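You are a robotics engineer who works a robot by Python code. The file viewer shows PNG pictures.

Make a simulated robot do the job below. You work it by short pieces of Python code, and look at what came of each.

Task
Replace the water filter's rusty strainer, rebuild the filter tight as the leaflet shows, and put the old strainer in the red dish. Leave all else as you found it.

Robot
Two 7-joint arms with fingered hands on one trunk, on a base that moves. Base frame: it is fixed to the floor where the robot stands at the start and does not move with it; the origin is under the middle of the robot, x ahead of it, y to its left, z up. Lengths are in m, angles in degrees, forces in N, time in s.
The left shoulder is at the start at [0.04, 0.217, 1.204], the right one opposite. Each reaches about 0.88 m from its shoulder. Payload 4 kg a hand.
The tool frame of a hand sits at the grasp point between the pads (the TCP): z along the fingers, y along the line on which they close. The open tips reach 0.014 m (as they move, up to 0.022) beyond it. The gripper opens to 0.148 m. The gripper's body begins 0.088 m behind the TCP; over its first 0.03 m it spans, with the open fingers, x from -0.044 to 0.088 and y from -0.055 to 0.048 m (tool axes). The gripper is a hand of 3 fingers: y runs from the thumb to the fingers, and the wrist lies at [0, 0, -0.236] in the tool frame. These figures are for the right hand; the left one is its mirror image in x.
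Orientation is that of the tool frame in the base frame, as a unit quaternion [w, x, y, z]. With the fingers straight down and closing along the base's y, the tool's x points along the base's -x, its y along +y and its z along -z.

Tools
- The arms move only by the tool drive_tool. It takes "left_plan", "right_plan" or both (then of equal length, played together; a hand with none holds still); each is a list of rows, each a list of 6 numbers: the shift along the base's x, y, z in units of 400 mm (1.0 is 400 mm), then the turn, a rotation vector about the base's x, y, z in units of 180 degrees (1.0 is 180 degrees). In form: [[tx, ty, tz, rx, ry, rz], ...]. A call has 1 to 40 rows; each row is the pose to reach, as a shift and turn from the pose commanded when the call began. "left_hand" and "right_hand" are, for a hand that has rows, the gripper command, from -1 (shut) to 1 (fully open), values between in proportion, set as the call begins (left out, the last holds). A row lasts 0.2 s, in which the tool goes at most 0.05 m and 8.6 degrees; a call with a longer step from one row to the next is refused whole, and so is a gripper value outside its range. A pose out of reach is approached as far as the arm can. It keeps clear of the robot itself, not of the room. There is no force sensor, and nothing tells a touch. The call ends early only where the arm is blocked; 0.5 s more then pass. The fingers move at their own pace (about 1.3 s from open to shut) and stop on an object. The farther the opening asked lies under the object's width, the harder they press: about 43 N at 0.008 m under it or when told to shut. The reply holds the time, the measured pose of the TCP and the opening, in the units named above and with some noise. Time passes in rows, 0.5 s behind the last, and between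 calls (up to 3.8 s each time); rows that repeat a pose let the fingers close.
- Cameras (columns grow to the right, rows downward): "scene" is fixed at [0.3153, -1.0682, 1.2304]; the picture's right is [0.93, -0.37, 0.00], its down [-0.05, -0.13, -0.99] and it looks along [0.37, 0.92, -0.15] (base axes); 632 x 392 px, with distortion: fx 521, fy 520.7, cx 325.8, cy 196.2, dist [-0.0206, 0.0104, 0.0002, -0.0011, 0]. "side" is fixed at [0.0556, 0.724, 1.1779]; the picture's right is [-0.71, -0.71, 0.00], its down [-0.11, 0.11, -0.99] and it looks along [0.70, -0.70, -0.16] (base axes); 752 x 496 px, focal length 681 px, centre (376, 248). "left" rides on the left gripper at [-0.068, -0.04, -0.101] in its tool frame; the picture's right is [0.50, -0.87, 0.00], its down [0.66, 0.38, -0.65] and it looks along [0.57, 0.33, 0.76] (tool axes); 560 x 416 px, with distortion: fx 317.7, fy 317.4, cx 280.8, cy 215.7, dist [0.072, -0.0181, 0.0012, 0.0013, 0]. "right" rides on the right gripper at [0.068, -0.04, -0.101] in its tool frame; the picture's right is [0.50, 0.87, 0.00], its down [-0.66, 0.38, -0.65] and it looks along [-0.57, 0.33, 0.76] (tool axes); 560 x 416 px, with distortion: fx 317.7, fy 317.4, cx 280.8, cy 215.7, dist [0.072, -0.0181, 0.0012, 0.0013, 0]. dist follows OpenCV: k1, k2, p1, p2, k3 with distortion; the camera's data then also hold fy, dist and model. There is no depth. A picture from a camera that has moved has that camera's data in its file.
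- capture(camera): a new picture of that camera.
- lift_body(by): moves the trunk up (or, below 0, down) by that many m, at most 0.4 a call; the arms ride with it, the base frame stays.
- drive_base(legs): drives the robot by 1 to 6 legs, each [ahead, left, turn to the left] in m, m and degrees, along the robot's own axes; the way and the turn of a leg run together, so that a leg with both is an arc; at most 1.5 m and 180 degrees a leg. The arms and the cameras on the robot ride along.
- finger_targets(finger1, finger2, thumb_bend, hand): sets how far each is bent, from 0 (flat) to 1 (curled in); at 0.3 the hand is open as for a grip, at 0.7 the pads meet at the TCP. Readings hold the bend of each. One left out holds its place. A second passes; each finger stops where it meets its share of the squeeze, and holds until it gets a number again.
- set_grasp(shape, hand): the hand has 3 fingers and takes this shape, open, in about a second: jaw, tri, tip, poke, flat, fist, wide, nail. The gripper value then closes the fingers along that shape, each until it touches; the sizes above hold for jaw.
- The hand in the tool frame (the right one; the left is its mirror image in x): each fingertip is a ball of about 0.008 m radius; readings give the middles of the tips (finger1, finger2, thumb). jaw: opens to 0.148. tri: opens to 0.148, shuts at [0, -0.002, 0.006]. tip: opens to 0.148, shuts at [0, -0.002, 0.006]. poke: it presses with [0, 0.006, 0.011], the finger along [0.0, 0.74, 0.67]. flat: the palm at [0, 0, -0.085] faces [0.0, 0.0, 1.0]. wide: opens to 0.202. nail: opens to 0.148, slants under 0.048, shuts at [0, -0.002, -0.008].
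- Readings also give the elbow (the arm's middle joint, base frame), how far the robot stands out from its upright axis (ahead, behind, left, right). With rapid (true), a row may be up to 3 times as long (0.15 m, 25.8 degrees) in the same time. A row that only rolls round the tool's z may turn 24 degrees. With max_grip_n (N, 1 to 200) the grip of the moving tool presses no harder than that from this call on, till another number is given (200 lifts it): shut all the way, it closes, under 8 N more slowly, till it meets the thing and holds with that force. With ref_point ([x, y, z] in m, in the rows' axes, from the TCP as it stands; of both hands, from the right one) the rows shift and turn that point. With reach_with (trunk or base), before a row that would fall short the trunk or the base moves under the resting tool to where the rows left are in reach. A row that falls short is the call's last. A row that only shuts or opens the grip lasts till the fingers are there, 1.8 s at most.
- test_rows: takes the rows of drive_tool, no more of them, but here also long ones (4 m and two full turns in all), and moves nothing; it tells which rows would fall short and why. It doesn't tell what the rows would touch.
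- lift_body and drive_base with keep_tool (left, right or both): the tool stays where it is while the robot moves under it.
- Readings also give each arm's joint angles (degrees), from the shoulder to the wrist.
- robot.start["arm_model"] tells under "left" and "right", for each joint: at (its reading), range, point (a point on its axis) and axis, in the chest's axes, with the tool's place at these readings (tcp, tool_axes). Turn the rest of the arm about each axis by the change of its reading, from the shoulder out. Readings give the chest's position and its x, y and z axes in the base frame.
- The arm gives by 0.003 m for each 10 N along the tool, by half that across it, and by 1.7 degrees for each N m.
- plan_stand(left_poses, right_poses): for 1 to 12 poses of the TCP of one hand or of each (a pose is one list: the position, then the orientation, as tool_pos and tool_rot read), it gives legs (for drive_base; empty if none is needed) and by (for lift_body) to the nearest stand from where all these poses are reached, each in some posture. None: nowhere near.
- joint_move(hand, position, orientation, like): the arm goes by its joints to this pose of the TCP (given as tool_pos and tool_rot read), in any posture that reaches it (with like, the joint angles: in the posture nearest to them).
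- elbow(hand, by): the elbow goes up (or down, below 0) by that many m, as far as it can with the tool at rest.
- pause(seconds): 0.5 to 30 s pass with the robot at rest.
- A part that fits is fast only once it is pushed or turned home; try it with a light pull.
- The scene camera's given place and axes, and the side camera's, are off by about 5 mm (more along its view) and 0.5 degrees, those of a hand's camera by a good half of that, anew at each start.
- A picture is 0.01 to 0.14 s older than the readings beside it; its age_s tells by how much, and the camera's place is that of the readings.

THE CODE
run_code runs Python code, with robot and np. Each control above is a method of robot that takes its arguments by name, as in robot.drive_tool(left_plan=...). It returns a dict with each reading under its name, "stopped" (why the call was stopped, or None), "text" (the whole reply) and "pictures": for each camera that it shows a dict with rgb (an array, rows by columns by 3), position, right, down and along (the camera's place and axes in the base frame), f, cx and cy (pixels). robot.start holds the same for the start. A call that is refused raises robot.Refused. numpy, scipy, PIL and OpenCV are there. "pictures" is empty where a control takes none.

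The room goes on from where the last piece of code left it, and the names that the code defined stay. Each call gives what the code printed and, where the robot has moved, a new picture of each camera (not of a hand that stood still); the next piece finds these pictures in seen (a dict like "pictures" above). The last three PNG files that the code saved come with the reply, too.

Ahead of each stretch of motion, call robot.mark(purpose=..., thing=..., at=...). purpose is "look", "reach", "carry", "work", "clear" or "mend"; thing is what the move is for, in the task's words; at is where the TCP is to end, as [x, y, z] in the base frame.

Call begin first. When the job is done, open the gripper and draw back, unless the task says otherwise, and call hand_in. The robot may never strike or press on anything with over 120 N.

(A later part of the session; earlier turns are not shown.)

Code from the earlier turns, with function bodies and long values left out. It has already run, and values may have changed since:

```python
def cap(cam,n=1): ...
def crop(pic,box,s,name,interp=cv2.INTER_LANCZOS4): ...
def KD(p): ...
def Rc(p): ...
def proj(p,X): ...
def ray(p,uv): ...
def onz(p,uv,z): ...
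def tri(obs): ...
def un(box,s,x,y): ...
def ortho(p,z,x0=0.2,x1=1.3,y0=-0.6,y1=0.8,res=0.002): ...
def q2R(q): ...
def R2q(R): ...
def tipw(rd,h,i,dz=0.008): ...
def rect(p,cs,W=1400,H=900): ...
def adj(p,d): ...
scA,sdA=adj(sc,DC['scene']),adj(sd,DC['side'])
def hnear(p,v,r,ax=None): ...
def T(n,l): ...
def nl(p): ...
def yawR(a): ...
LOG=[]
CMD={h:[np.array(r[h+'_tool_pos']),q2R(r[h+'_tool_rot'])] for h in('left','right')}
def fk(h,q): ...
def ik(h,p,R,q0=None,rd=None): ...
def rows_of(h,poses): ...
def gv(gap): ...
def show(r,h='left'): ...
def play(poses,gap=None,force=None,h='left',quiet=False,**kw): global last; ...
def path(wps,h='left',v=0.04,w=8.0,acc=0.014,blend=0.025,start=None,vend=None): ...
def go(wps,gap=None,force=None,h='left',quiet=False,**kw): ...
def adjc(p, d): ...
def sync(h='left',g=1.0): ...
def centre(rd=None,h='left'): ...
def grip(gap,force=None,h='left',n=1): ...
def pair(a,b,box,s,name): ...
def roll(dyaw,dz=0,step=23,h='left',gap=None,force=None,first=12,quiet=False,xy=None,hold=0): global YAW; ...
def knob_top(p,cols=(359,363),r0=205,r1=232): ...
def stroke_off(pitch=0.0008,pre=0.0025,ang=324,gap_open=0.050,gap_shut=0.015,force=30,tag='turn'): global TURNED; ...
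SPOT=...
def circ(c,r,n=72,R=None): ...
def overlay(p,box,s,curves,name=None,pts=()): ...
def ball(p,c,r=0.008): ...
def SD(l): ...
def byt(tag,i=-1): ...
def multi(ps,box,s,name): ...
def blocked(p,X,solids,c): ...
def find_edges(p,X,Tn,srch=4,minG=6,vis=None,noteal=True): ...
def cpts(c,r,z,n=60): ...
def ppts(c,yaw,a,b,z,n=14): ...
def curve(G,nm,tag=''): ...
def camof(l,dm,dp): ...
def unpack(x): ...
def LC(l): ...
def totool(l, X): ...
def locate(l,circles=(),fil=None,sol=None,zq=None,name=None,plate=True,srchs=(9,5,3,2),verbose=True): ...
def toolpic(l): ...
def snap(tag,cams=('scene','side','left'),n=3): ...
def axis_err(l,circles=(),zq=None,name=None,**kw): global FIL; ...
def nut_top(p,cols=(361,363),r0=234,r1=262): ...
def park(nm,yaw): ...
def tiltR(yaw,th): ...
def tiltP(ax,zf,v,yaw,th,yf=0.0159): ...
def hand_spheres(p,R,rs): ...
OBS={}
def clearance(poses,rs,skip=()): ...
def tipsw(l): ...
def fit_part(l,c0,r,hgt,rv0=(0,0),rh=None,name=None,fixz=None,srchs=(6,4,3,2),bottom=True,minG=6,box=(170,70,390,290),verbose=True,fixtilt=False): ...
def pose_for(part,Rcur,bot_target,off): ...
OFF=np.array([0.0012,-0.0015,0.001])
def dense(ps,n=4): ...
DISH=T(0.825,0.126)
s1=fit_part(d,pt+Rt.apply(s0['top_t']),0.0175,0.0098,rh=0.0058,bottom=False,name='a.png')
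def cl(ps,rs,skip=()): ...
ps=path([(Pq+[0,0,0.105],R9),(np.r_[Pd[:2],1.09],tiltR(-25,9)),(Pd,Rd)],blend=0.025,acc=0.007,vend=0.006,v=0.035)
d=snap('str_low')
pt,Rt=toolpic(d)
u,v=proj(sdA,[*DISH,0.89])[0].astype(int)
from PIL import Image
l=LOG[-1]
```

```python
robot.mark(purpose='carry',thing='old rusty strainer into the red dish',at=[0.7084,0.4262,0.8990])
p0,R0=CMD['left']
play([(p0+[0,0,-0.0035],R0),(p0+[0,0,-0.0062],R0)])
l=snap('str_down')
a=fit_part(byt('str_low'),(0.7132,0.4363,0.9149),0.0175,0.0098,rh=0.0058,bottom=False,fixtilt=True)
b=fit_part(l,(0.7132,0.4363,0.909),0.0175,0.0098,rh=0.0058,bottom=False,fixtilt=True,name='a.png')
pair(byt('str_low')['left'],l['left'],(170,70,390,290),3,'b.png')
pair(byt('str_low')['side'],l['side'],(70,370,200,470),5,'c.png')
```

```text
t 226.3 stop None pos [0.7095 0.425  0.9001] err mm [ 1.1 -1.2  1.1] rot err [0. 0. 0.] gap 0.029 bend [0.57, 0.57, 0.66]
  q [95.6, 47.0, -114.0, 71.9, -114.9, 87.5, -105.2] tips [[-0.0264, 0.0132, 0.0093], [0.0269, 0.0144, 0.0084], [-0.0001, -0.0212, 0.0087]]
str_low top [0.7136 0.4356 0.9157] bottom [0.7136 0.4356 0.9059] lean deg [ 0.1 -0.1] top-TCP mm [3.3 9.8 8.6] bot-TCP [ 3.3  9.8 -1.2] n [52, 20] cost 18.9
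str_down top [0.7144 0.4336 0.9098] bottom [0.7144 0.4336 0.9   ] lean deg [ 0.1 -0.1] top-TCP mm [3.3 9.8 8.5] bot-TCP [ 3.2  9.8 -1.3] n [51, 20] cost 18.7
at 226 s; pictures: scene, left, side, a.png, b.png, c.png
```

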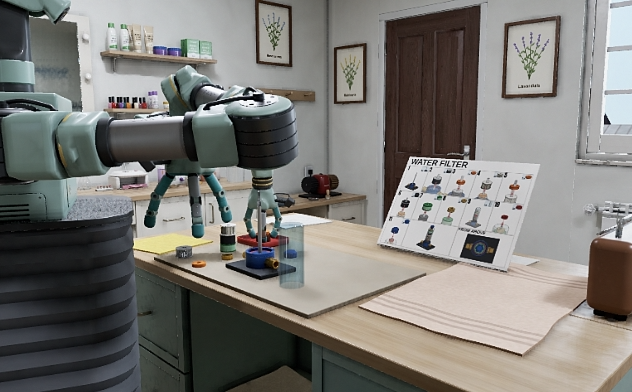

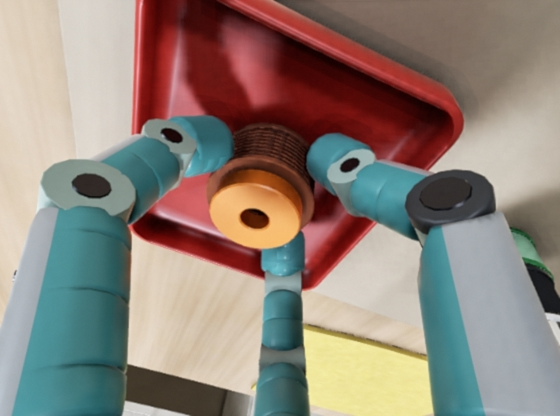

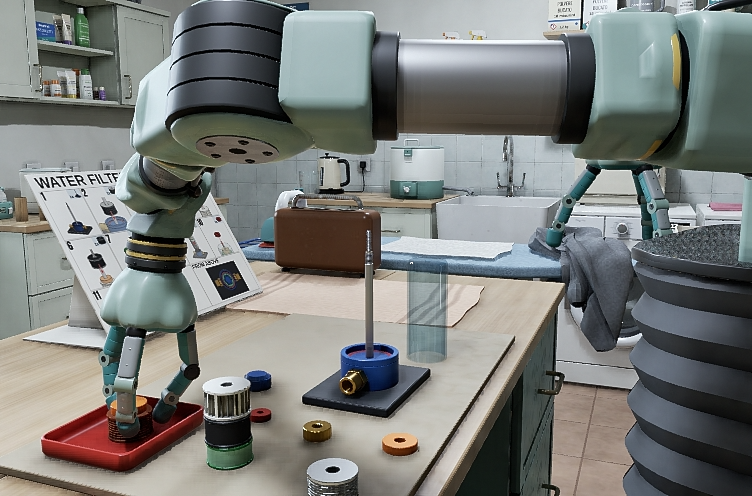

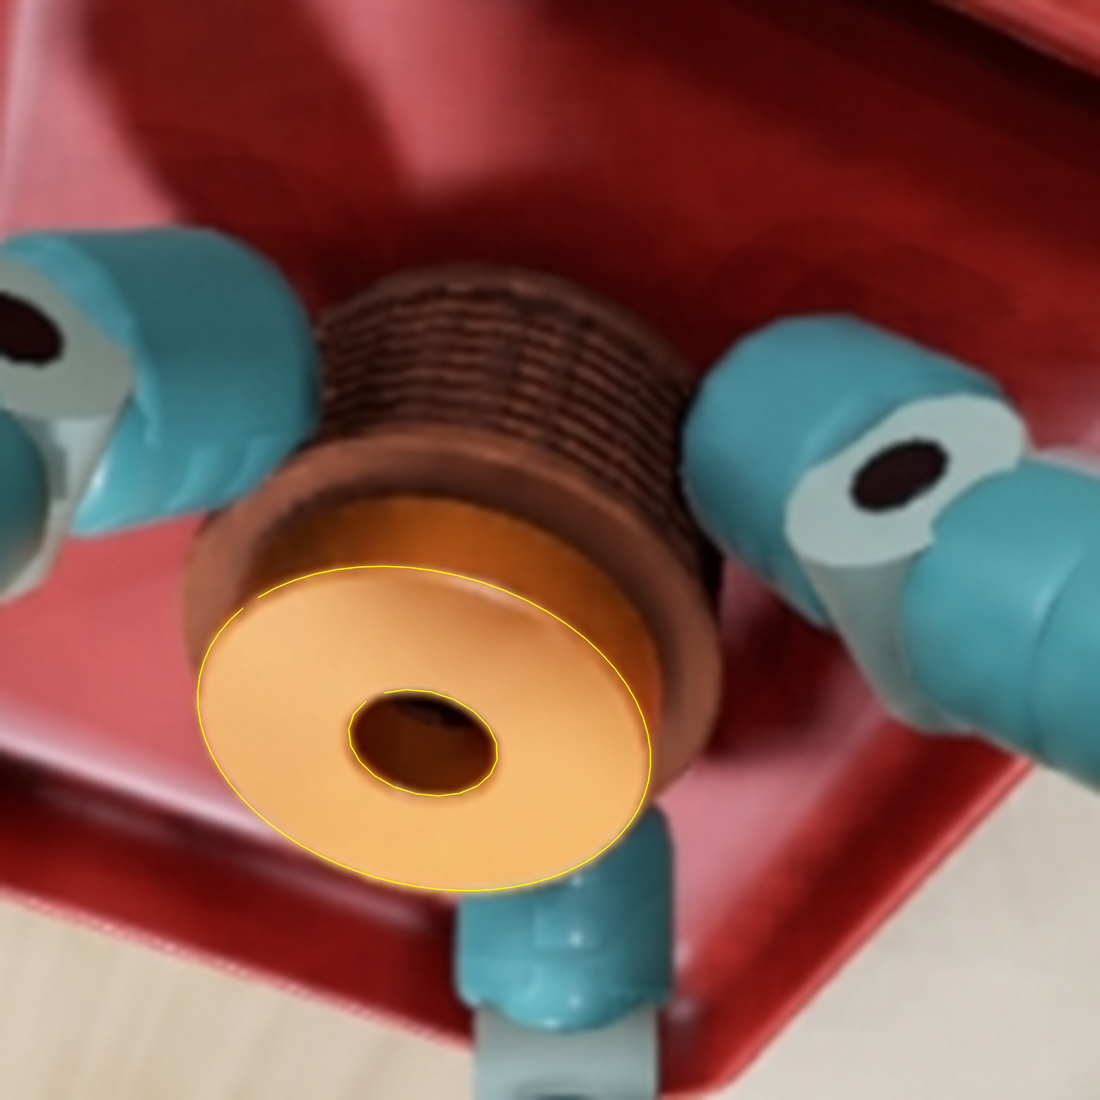

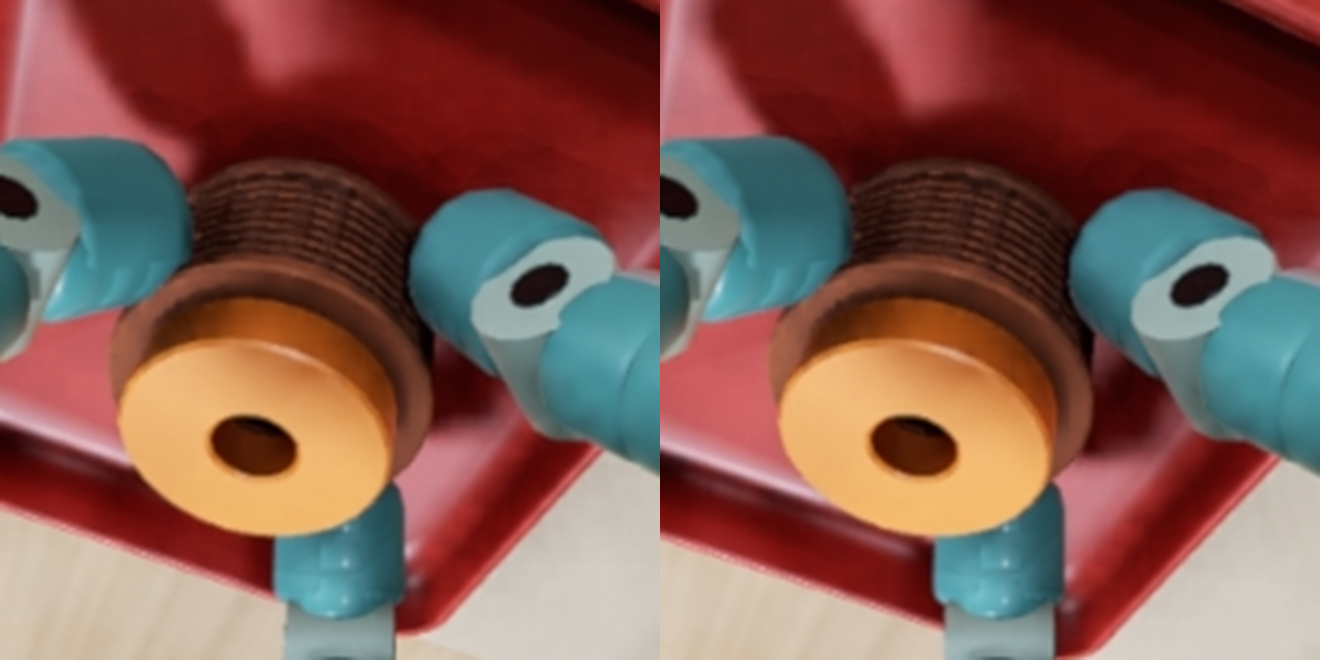

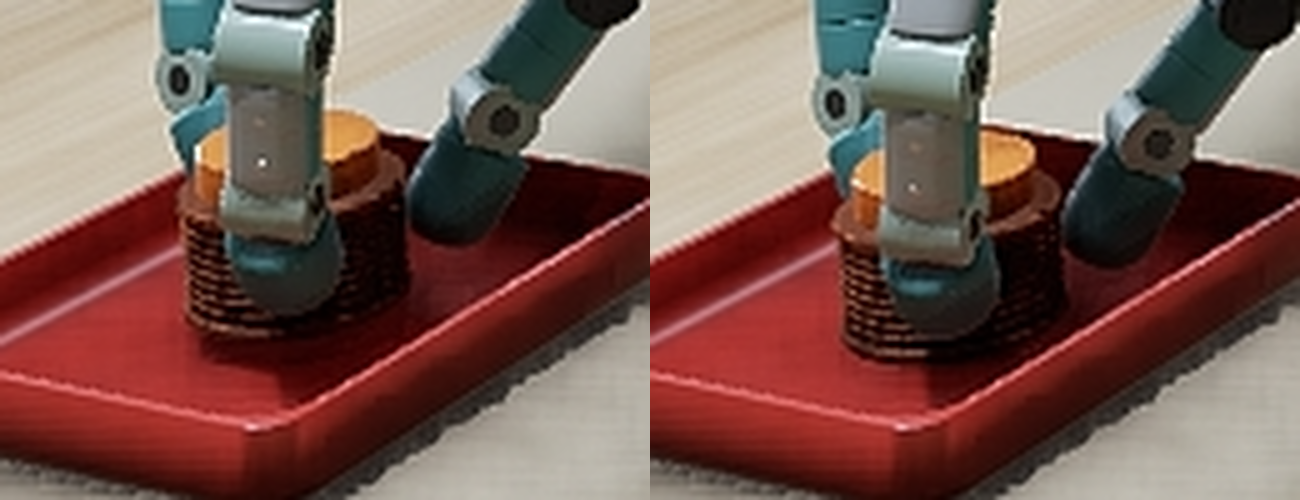

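```python
import linecache
ks=[k for k in linecache.cache.keys() if not k.startswith('/')]
print(ks[-14:])
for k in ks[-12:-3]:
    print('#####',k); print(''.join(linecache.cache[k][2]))
for t in ['pre_pleat','grip_pleat','lift_pleat','pre_str','pinch_str','lift_str','pivot_str','thumb_str','top_str','str_low']:
    l=byt(t); R=l['cmd'][1]; z=R.apply([0,0,1]); print(t,l['cmd'][0],'tilt',round(np.degrees(np.arccos(-z[2])),1),l['rd']['left_bend'],l['rd']['left_fingertips'],l['rd']['left_joint angles'])
```

```text
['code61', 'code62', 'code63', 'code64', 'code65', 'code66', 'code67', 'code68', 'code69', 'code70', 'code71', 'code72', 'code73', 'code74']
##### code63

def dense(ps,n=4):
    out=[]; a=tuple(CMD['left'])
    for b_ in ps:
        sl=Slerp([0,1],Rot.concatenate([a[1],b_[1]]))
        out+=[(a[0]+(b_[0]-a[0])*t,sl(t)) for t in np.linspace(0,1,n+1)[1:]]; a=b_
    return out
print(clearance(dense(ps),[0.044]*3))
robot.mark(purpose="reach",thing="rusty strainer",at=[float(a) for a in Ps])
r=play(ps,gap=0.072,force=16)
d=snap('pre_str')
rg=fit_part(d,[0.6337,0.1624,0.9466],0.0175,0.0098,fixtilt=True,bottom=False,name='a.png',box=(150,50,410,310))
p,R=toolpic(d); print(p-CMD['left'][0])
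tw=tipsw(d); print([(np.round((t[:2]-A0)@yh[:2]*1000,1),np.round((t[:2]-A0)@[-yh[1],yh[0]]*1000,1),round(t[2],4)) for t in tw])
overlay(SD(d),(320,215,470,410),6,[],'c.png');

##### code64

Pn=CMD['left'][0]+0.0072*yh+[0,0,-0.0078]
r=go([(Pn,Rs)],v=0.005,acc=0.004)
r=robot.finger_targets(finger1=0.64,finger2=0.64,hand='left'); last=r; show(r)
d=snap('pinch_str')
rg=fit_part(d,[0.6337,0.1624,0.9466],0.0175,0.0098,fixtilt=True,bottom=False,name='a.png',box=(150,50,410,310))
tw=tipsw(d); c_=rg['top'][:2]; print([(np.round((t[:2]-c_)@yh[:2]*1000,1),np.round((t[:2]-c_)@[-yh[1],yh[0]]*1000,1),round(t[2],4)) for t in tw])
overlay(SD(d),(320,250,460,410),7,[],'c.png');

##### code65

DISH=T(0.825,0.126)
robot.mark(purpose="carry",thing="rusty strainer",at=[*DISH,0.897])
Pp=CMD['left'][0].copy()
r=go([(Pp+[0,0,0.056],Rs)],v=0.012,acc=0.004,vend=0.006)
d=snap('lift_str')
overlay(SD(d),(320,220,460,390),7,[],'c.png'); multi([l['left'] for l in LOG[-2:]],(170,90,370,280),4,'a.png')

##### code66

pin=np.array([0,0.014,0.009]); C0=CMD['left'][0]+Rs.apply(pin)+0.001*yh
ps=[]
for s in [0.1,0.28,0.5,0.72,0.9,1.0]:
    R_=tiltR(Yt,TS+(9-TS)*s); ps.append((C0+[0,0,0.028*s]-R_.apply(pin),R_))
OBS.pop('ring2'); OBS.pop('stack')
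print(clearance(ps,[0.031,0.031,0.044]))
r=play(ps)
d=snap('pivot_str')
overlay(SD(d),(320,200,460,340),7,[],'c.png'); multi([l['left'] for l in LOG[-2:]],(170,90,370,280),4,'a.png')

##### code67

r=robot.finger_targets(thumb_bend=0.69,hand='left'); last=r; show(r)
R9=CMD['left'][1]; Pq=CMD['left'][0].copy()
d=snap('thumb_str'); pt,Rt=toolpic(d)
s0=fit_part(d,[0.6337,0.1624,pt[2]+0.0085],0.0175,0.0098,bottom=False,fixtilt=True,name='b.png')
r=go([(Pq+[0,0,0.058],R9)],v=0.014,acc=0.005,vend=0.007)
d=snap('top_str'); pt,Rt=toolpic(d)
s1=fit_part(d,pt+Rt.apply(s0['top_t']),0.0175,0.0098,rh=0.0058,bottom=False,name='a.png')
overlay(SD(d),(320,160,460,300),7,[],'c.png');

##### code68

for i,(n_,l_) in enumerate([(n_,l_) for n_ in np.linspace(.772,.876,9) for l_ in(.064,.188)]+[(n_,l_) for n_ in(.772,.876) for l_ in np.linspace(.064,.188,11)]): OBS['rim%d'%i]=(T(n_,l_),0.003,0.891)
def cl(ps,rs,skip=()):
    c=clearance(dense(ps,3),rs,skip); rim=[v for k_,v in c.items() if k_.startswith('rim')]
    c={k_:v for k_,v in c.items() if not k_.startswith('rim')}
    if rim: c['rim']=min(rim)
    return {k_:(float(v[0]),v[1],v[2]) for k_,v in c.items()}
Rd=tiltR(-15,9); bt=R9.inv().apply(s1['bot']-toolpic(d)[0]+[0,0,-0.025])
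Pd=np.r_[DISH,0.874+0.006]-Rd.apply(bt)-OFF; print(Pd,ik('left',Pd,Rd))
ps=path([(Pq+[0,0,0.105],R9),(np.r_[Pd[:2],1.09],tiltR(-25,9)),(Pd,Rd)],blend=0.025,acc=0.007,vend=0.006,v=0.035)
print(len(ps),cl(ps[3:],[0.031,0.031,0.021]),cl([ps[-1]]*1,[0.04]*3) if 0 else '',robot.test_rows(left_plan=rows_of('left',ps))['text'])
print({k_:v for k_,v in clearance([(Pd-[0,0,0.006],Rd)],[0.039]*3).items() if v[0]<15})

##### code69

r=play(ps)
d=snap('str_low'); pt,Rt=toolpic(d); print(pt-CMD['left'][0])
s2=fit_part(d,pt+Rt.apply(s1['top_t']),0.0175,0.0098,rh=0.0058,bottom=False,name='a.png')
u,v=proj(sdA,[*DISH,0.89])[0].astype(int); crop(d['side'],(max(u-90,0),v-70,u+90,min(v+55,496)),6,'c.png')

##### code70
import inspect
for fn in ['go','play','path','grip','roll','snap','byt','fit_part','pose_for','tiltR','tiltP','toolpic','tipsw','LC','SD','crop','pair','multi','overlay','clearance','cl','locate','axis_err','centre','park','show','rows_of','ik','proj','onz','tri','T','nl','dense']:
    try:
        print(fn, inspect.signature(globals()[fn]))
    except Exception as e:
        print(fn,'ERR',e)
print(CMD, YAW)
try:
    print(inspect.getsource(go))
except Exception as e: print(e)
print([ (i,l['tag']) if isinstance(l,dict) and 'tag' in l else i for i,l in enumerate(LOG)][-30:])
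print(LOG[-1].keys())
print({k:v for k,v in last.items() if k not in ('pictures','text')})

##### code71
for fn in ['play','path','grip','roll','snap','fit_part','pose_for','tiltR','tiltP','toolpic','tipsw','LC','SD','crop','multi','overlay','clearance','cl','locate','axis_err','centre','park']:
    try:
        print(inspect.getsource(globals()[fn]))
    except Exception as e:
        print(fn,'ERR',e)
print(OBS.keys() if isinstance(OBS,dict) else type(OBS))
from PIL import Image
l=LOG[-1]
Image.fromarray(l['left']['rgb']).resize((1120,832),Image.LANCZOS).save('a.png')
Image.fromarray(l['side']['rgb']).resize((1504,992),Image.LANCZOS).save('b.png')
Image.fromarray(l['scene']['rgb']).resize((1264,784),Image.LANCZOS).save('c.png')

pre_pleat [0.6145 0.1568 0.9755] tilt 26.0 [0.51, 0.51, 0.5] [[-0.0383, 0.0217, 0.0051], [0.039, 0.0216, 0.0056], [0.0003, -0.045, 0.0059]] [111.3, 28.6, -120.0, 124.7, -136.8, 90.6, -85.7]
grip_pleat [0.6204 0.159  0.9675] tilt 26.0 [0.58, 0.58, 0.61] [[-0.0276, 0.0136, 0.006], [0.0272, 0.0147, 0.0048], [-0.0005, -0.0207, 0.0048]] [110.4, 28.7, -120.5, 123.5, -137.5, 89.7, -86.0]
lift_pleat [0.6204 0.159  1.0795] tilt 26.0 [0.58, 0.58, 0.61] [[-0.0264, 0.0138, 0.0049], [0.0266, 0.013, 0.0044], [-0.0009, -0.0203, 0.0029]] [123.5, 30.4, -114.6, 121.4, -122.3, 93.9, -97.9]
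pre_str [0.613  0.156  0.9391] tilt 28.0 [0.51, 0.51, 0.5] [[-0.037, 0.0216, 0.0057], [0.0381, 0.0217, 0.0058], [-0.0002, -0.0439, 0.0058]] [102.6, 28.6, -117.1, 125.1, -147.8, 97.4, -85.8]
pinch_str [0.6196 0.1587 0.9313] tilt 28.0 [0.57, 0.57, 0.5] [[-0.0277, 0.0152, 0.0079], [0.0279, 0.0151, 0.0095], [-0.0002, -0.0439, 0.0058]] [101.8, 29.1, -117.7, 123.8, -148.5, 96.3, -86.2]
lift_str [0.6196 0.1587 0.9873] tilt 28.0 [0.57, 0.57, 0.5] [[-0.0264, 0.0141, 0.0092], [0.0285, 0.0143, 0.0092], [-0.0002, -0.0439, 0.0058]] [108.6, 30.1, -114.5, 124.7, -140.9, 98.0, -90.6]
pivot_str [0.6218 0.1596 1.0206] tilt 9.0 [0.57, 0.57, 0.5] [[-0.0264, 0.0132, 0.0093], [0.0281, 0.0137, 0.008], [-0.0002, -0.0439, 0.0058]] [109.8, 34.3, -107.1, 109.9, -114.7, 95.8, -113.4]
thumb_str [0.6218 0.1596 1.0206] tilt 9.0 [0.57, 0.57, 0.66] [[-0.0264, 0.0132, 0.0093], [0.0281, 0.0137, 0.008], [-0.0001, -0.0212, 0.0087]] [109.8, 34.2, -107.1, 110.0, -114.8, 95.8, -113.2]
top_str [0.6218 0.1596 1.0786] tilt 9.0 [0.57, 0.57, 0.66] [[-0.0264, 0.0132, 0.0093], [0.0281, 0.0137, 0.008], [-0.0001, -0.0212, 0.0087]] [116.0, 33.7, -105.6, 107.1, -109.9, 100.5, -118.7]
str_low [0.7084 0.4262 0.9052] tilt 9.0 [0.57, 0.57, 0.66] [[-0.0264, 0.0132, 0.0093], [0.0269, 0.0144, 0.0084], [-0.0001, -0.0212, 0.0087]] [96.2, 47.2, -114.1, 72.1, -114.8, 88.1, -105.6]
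at 226 s; pictures: none, as the robot has not moved
```

```python
robot.mark(purpose='clear',thing='old rusty strainer',at=[float(a) for a in CMD['left'][0]])
r=grip(0.060,force=12)
l=snap('str_released')
rg=fit_part(l,(0.7144,0.4336,0.909),0.0175,0.0098,rh=0.0058,bottom=True,fixtilt=True,name='a.png')
so=fit_part(l,(0.7144,0.4336,0.899),0.022,0.025,rh=None,bottom=True,fixtilt=True,name='b.png',fixz=0.0007)
print(tipsw(l), toolpic(l)[0]-CMD['left'][0])
pair(byt('str_down')['side'],l['side'],(70,370,200,470),5,'c.png')
```

```text
t 227.9 stop None pos [0.7093 0.4251 0.9004] err mm [ 0.9 -1.1  1.4] rot err [0. 0. 0.] gap 0.0602 bend [0.53, 0.54, 0.54]
  q [95.6, 47.0, -114.0, 71.9, -114.9, 87.5, -105.1] tips [[-0.0341, 0.0183, 0.0062], [0.0336, 0.0187, 0.0061], [-0.0005, -0.0379, 0.0063]]
str_released top [0.7141 0.4345 0.9097] bottom [0.7141 0.4345 0.8999] lean deg [ 0.  -0.1] top-TCP mm [ 3.2 10.5  8.1] bot-TCP [ 3.2 10.5 -1.7] n [54, 10, 20] cost 23.7
str_released top [0.7135 0.4349 0.8996] bottom [0.7135 0.435  0.8746] lean deg [ 0.1 -0.1] top-TCP mm [ 2.7 10.9 -1.9] bot-TCP [  2.7  10.9 -26.9] n [37, 20] cost 24.7
[[0.7487 0.4335 0.8982]
 [0.6835 0.4515 0.8984]
 [0.7019 0.3887 0.8894]] [ 0.0025 -0.0022  0.0025]
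at 228 s; pictures: scene, left, side, a.png, b.png, c.png
```

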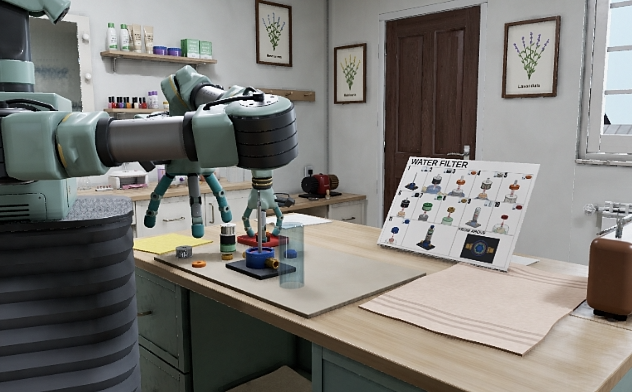

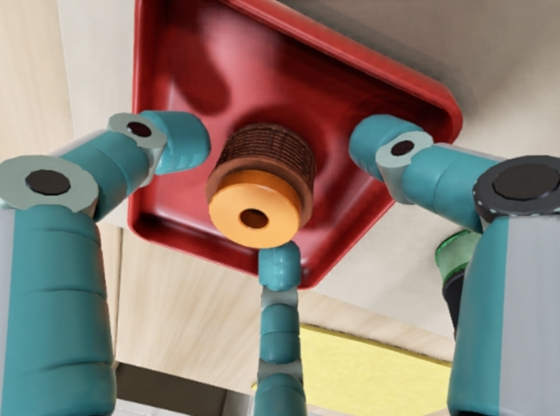

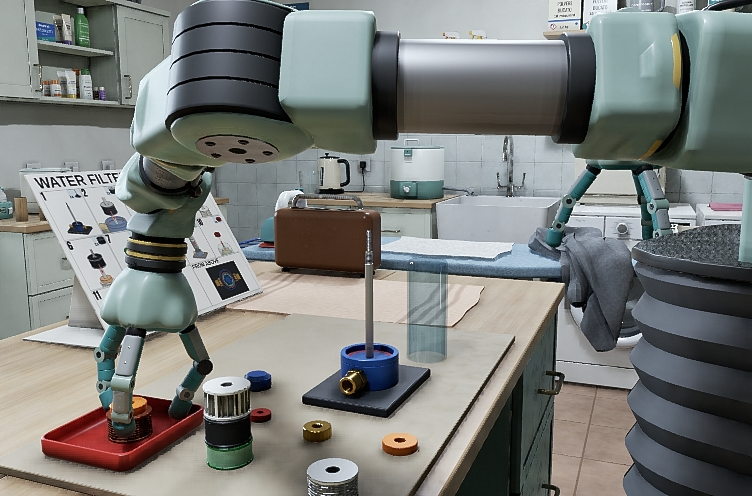

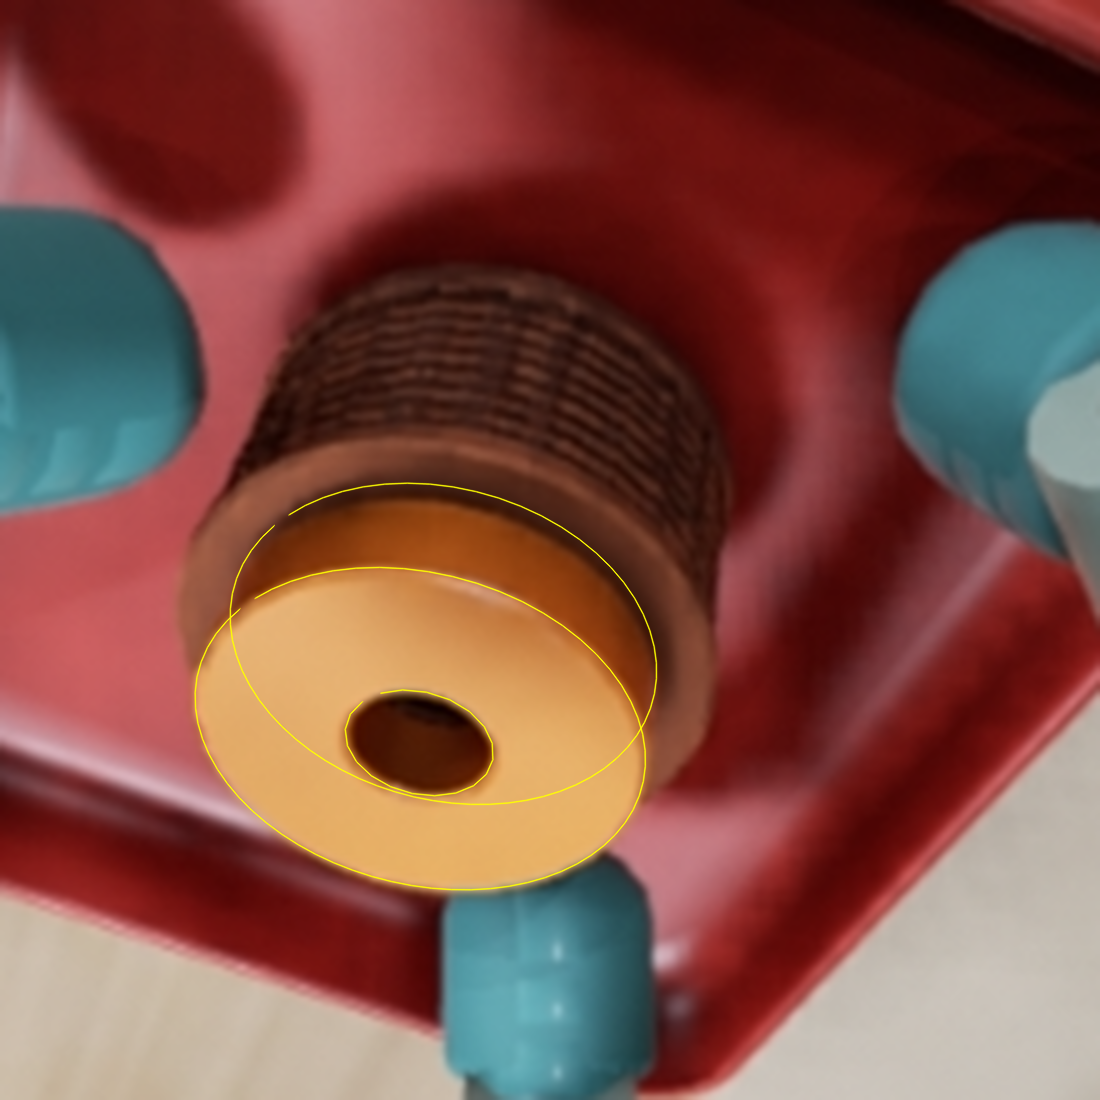

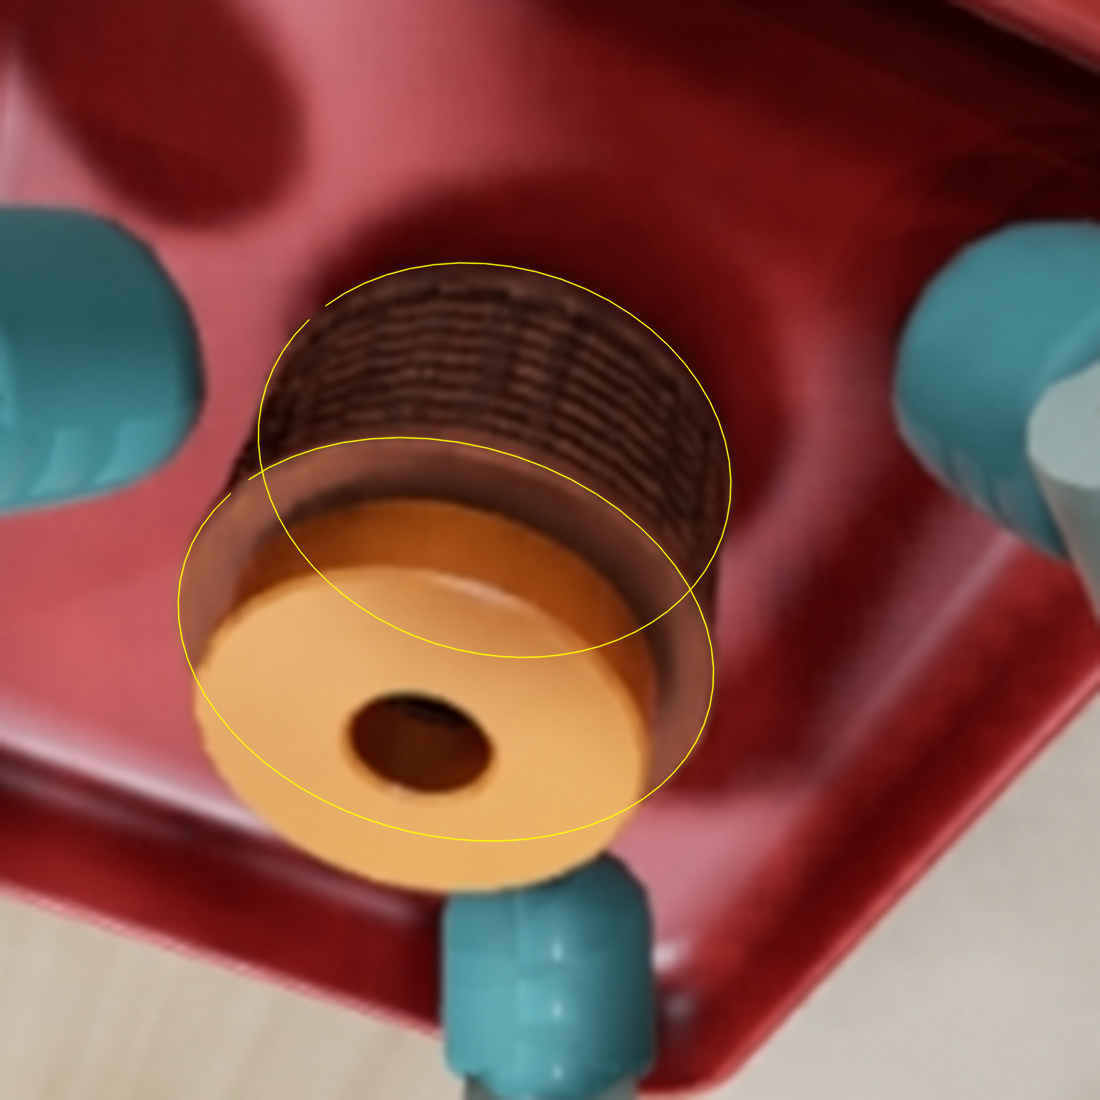

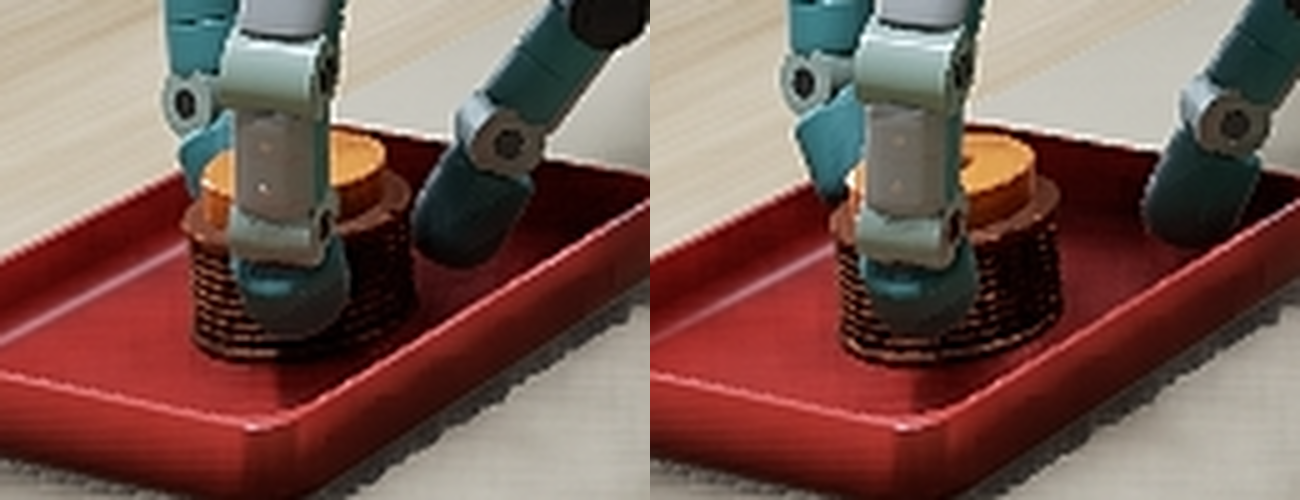

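```python
l1=byt('lift_ring1'); pt,Rt=toolpic(l1)
fit_part(l1,pt+[0,0,-0.005],0.0175,0.0098,rh=0.0058,bottom=False); print(l1['rd']['left_fingertips'],byt('grip_ring1')['rd']['left_fingertips'])
l=byt('str_released'); rel=rg['top']-toolpic(l)[0]
Pr=CMD['left'][0]+rel+[0,0,0.0052]; print(Pr)
robot.mark(purpose='reach',thing='lower orange ring',at=[float(a) for a in Pr])
r=go([(Pr,yawR(-15))],v=0.012,acc=0.006,w=5)
YAW=-15
l=snap('at_ring2'); pt,Rt=toolpic(l)
rg2=fit_part(l,rg['top'],0.0175,0.0098,rh=0.0058,bottom=False,fixtilt=True,name='a.png')
print(pt-CMD['left'][0])
```

```text
lift_ring1 top [0.6342 0.1637 1.0172] bottom [0.6338 0.1638 1.0074] lean deg [ 2.2 -0.7] top-TCP mm [ 0.3  0.1 -4.7] bot-TCP [ -0.1   0.2 -14.5] n [43, 17] cost 14.7
[[-0.0194, 0.0109, 0.0054], [0.0201, 0.0106, 0.0052], [0.0007, -0.0237, 0.0057]] [[-0.0194, 0.0109, 0.0054], [0.0201, 0.0106, 0.0052], [0.0007, -0.0237, 0.0057]]
[0.7116 0.4367 0.9123]
t 229.2 stop None pos [0.7118 0.4349 0.9138] err mm [ 0.2 -1.8  1.5] rot err [ 0.1 -0.1 -0.2] gap 0.0598 bend [0.54, 0.54, 0.54]
  q [94.8, 47.6, -111.1, 62.4, -105.8, 90.3, -118.7] tips [[-0.0334, 0.0191, 0.0054], [0.0336, 0.0187, 0.0061], [-0.0005, -0.0379, 0.0063]]
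at_ring2 top [0.7139 0.4337 0.9102] bottom [0.7139 0.4337 0.9004] lean deg [0. 0.] top-TCP mm [ 1.2 -0.5 -2.7] bot-TCP [  1.2  -0.5 -12.5] n [58, 20] cost 14.4
[ 0.0011 -0.0024  0.0005]
at 229 s; pictures: scene, left, side, a.png
```

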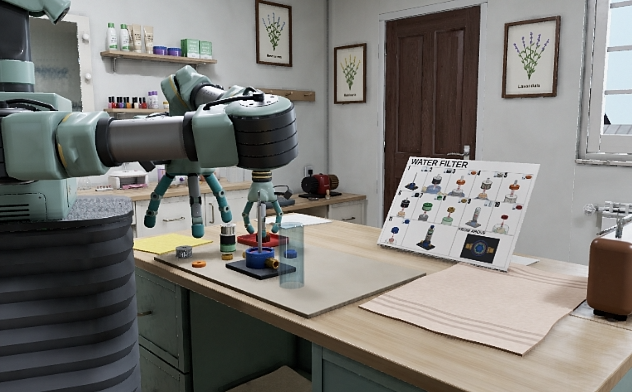

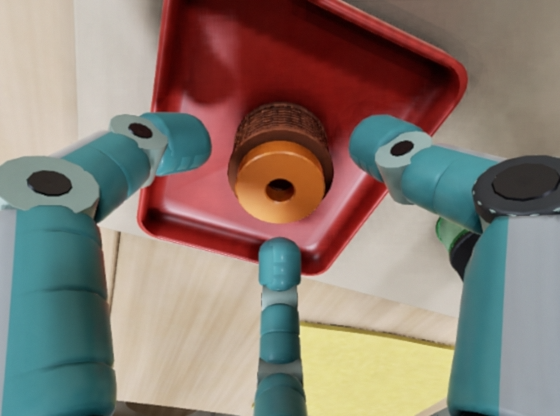

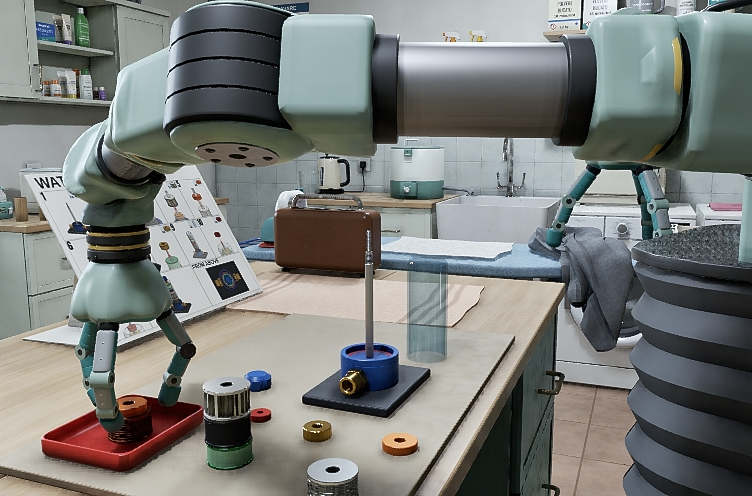

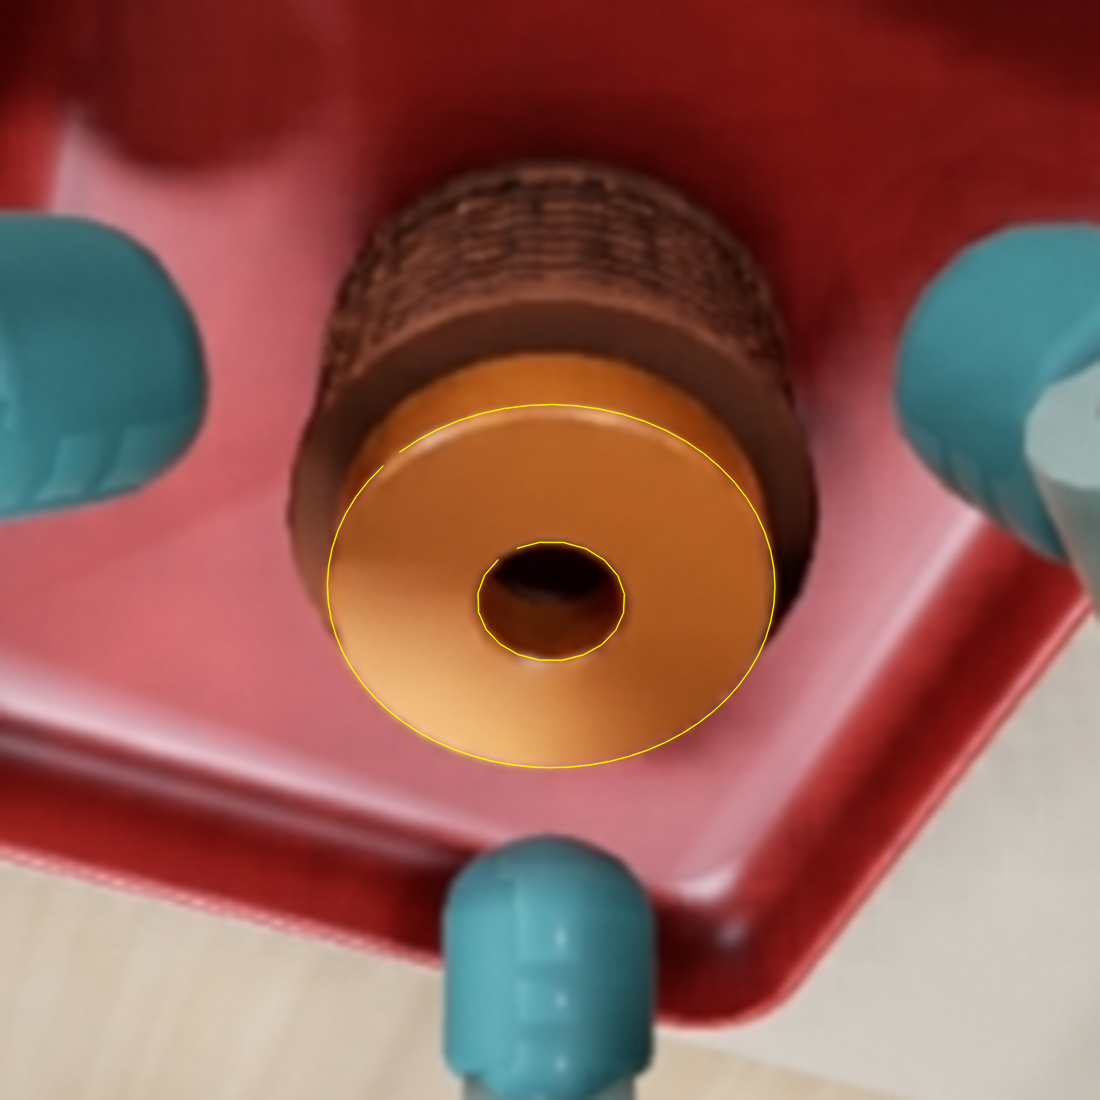

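```python
Pr=CMD['left'][0]+[0.0010,-0.0005,0.0016]
play([(Pr,yawR(-15))],quiet=True)
r=grip(0.020,force=12)
l=snap('grip_ring2'); pt,Rt=toolpic(l)
rg2=fit_part(l,rg['top'],0.0175,0.0098,rh=0.0058,bottom=False,name='a.png'); centre()
Rn=tiltR(-40,0)
for yw in (-15,-40,-68,0,30):
    print(yw,ik('left',np.array([0.474,0.366,0.915]),yawR(yw)), ik('left',np.array([0.474,0.366,0.895]),tiltR(yw,9)))
```

```text
t 230.7 stop None pos [0.7133 0.4368 0.9131] err mm [ 0.7  0.6 -0.8] rot err [ 0.1 -0.  -0.2] gap 0.0314 bend [0.62, 0.62, 0.62]
  q [94.8, 47.4, -111.1, 61.9, -105.6, 90.5, -119.2] tips [[-0.0208, 0.0115, 0.0053], [0.0204, 0.0121, 0.0048], [-0.0001, -0.0223, 0.007]]
grip_ring2 top [0.7134 0.4363 0.9104] bottom [0.7133 0.4365 0.9006] lean deg [ 0.5 -1.5] top-TCP mm [-0.1  0.7 -4. ] bot-TCP [ -0.2   0.9 -13.8] n [38, 20] cost 10.8
  centre tool mm [-0.   1.   5.7] R mm 15.3 world [0.7136 0.4377 0.9074]
-15 (array([ 100.6,   75.7, -113.6,  128.1, -124.1,   93.1,  -80.1]), 0.0) (array([ 100.6,   70.3, -120. ,  132. , -135.9,   95.3,  -69.7]), 0.0)
-40 (array([ 100.6,   75.7, -113.6,  128.1, -124.1,   93.1, -105.1]), 0.0) (array([  99. ,   73.4, -118.1,  134.1, -138.3,   93. ,  -93.7]), 0.0)
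-68 (array([ 100.6,   75.7, -113.7,  128.1, -124.1,   93.1, -133.1]), 0.0) (array([  97. ,   77.2, -115.6,  134.9, -137.7,   88.6, -122.6]), 0.0)
0 (array([ 100.6,   75.7, -113.6,  128.1, -124.1,   93.1,  -65.1]), 0.0) (array([ 101.2,   68.9, -120.5,  130.2, -133.5,   96.1,  -56. ]), 0.0)
30 (array([ 100.5,   75.7, -113.6,  128.1, -124.1,   93.1,  -35.2]), 0.0) (array([ 101.3,   67.5, -120.3,  126.2, -127.9,   96.6,  -30.2]), 0.0)
at 231 s; pictures: scene, left, side, a.png
```

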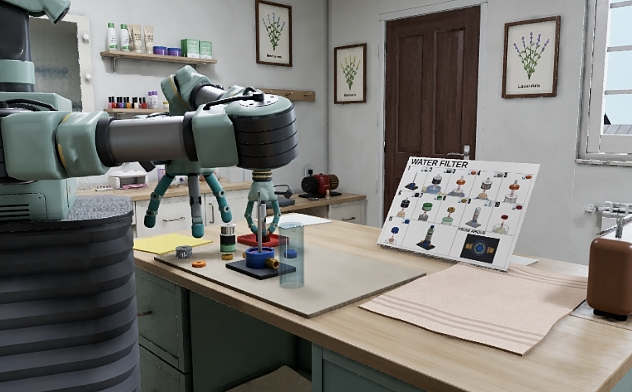

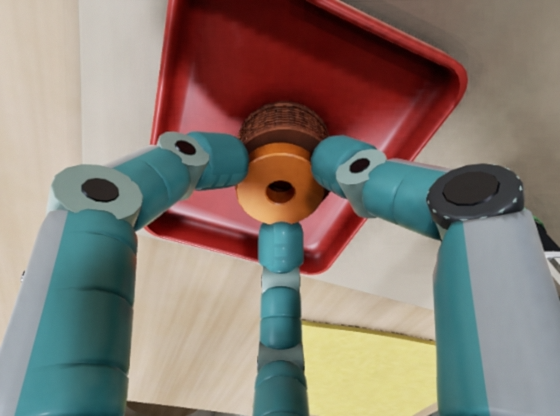

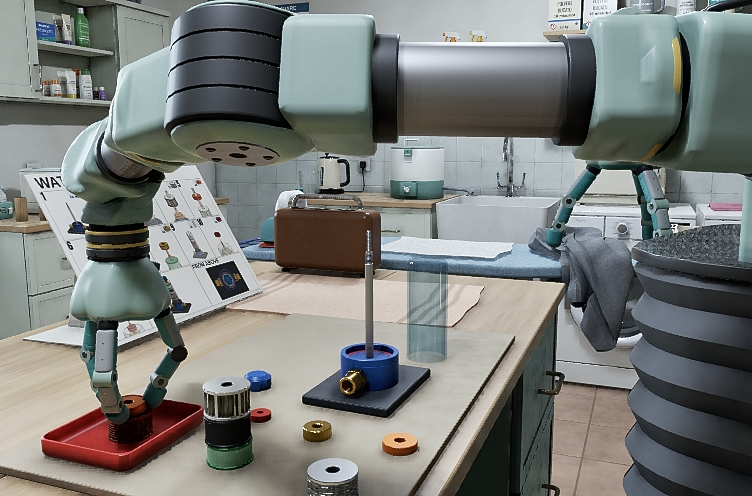

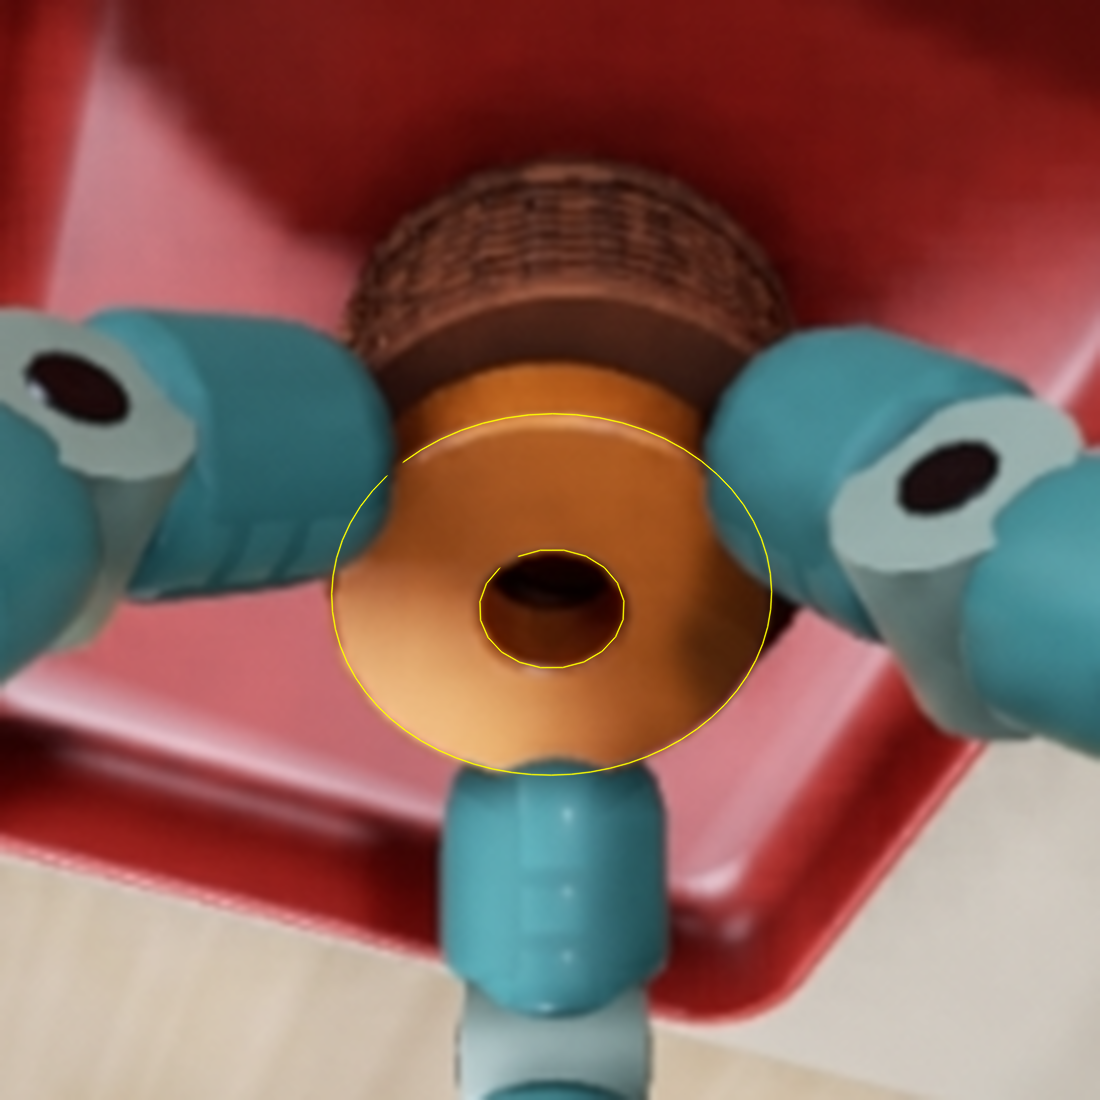

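```python
OBS['old']=(np.array([0.7135,0.435]),0.022,0.900)
P0=CMD['left'][0].copy(); NX=np.array([0.474,0.3645])-OFF[:2]
robot.mark(purpose='carry',thing='lower orange ring onto the new strainer',at=[*map(float,NX),0.909])
ps=path([(np.r_[P0[:2],0.992],yawR(-15)),(np.r_[NX,0.992],yawR(-40)),(np.r_[NX,0.930],yawR(-40))],v=0.04,acc=0.009,vend=0.009,blend=0.035)
print(len(ps),cl(ps[1:],[0.023]*3,skip=('old',)),robot.test_rows(left_plan=rows_of('left',ps))['text'])
```

```text
14 {'new': (17.0, 38, 'f150'), 'rim': (22.8, 0, 'f150')} every row is in reach
left fingertips at the last pose, as now bent (base frame): [[0.495, 0.361, 0.925], [0.465, 0.388, 0.926], [0.459, 0.348, 0.925]]
at 231 s; pictures: scene, side
```

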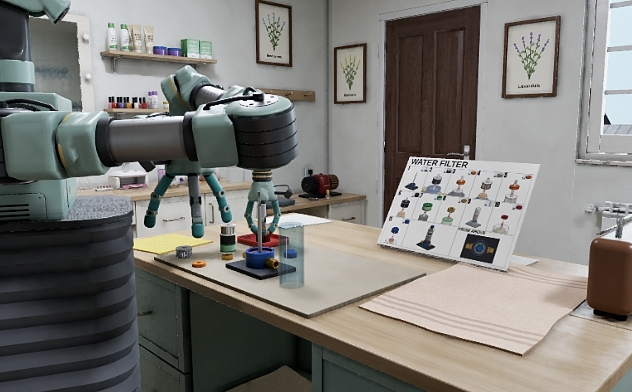

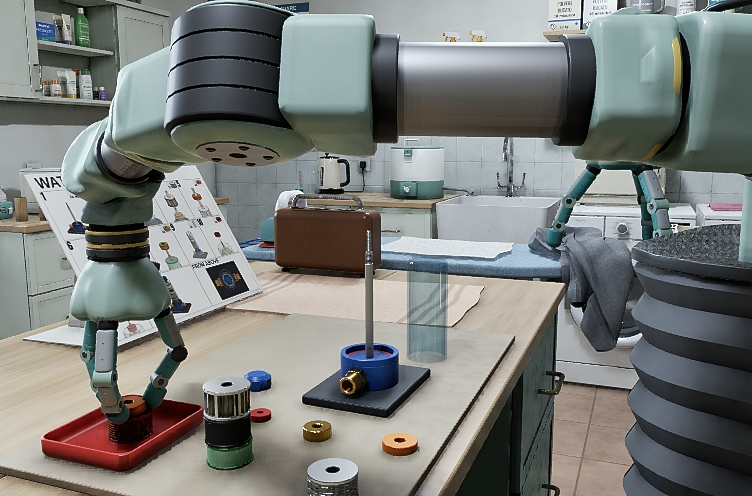

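```python
ps=path([(np.r_[P0[:2],0.992],yawR(-15)),(np.r_[NX,0.992],yawR(-40)),(np.r_[NX,0.958],yawR(-40))],v=0.04,acc=0.009,vend=0.009,blend=0.035)
print(cl(ps[1:],[0.023]*3,skip=('old',)))
r=play(ps); YAW=-40
l=snap('over_new'); pt,Rt=toolpic(l); print(pt-CMD['left'][0])
rgh=fit_part(l,pt+Rt.apply(rg2['top_t']),0.0175,0.0098,rh=0.0058,bottom=False,name='b.png')
nw=fit_part(l,[0.475,0.3645,0.896],0.022,0.025,rh=0.0058,bottom=True,fixtilt=True,name='a.png',box=(190,40,370,220),srchs=(8,5,3,2),fixz=0.001)
```

```text
{'rim': (22.4, 0, 'f150')}
t 233.9 stop None pos [0.4708 0.3664 0.9612] err mm [-2.   0.4  3.2] rot err [-0.  -0.1  0.1] gap 0.0314 bend [0.62, 0.62, 0.62]
  q [111.0, 77.0, -115.1, 130.5, -120.8, 100.3, -108.1] tips [[-0.0208, 0.0115, 0.0053], [0.0206, 0.0118, 0.0052], [0.0005, -0.0216, 0.0041]]
[0.0001 0.001  0.001 ]
over_new top [0.4737 0.3681 0.9559] bottom [0.4738 0.3677 0.9461] lean deg [-0.6  2.4] top-TCP mm [ 0.9  1.1 -3.1] bot-TCP [  1.    0.7 -12.9] n [42, 20] cost 18.3
over_new top [0.4728 0.3685 0.8942] bottom [0.4728 0.3685 0.8692] lean deg [-0.  0.] top-TCP mm [ -0.    1.5 -64.8] bot-TCP [ -0.    1.5 -89.8] n [49, 8, 20] cost 25.5
at 234 s; pictures: scene, left, side, b.png, a.png
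```

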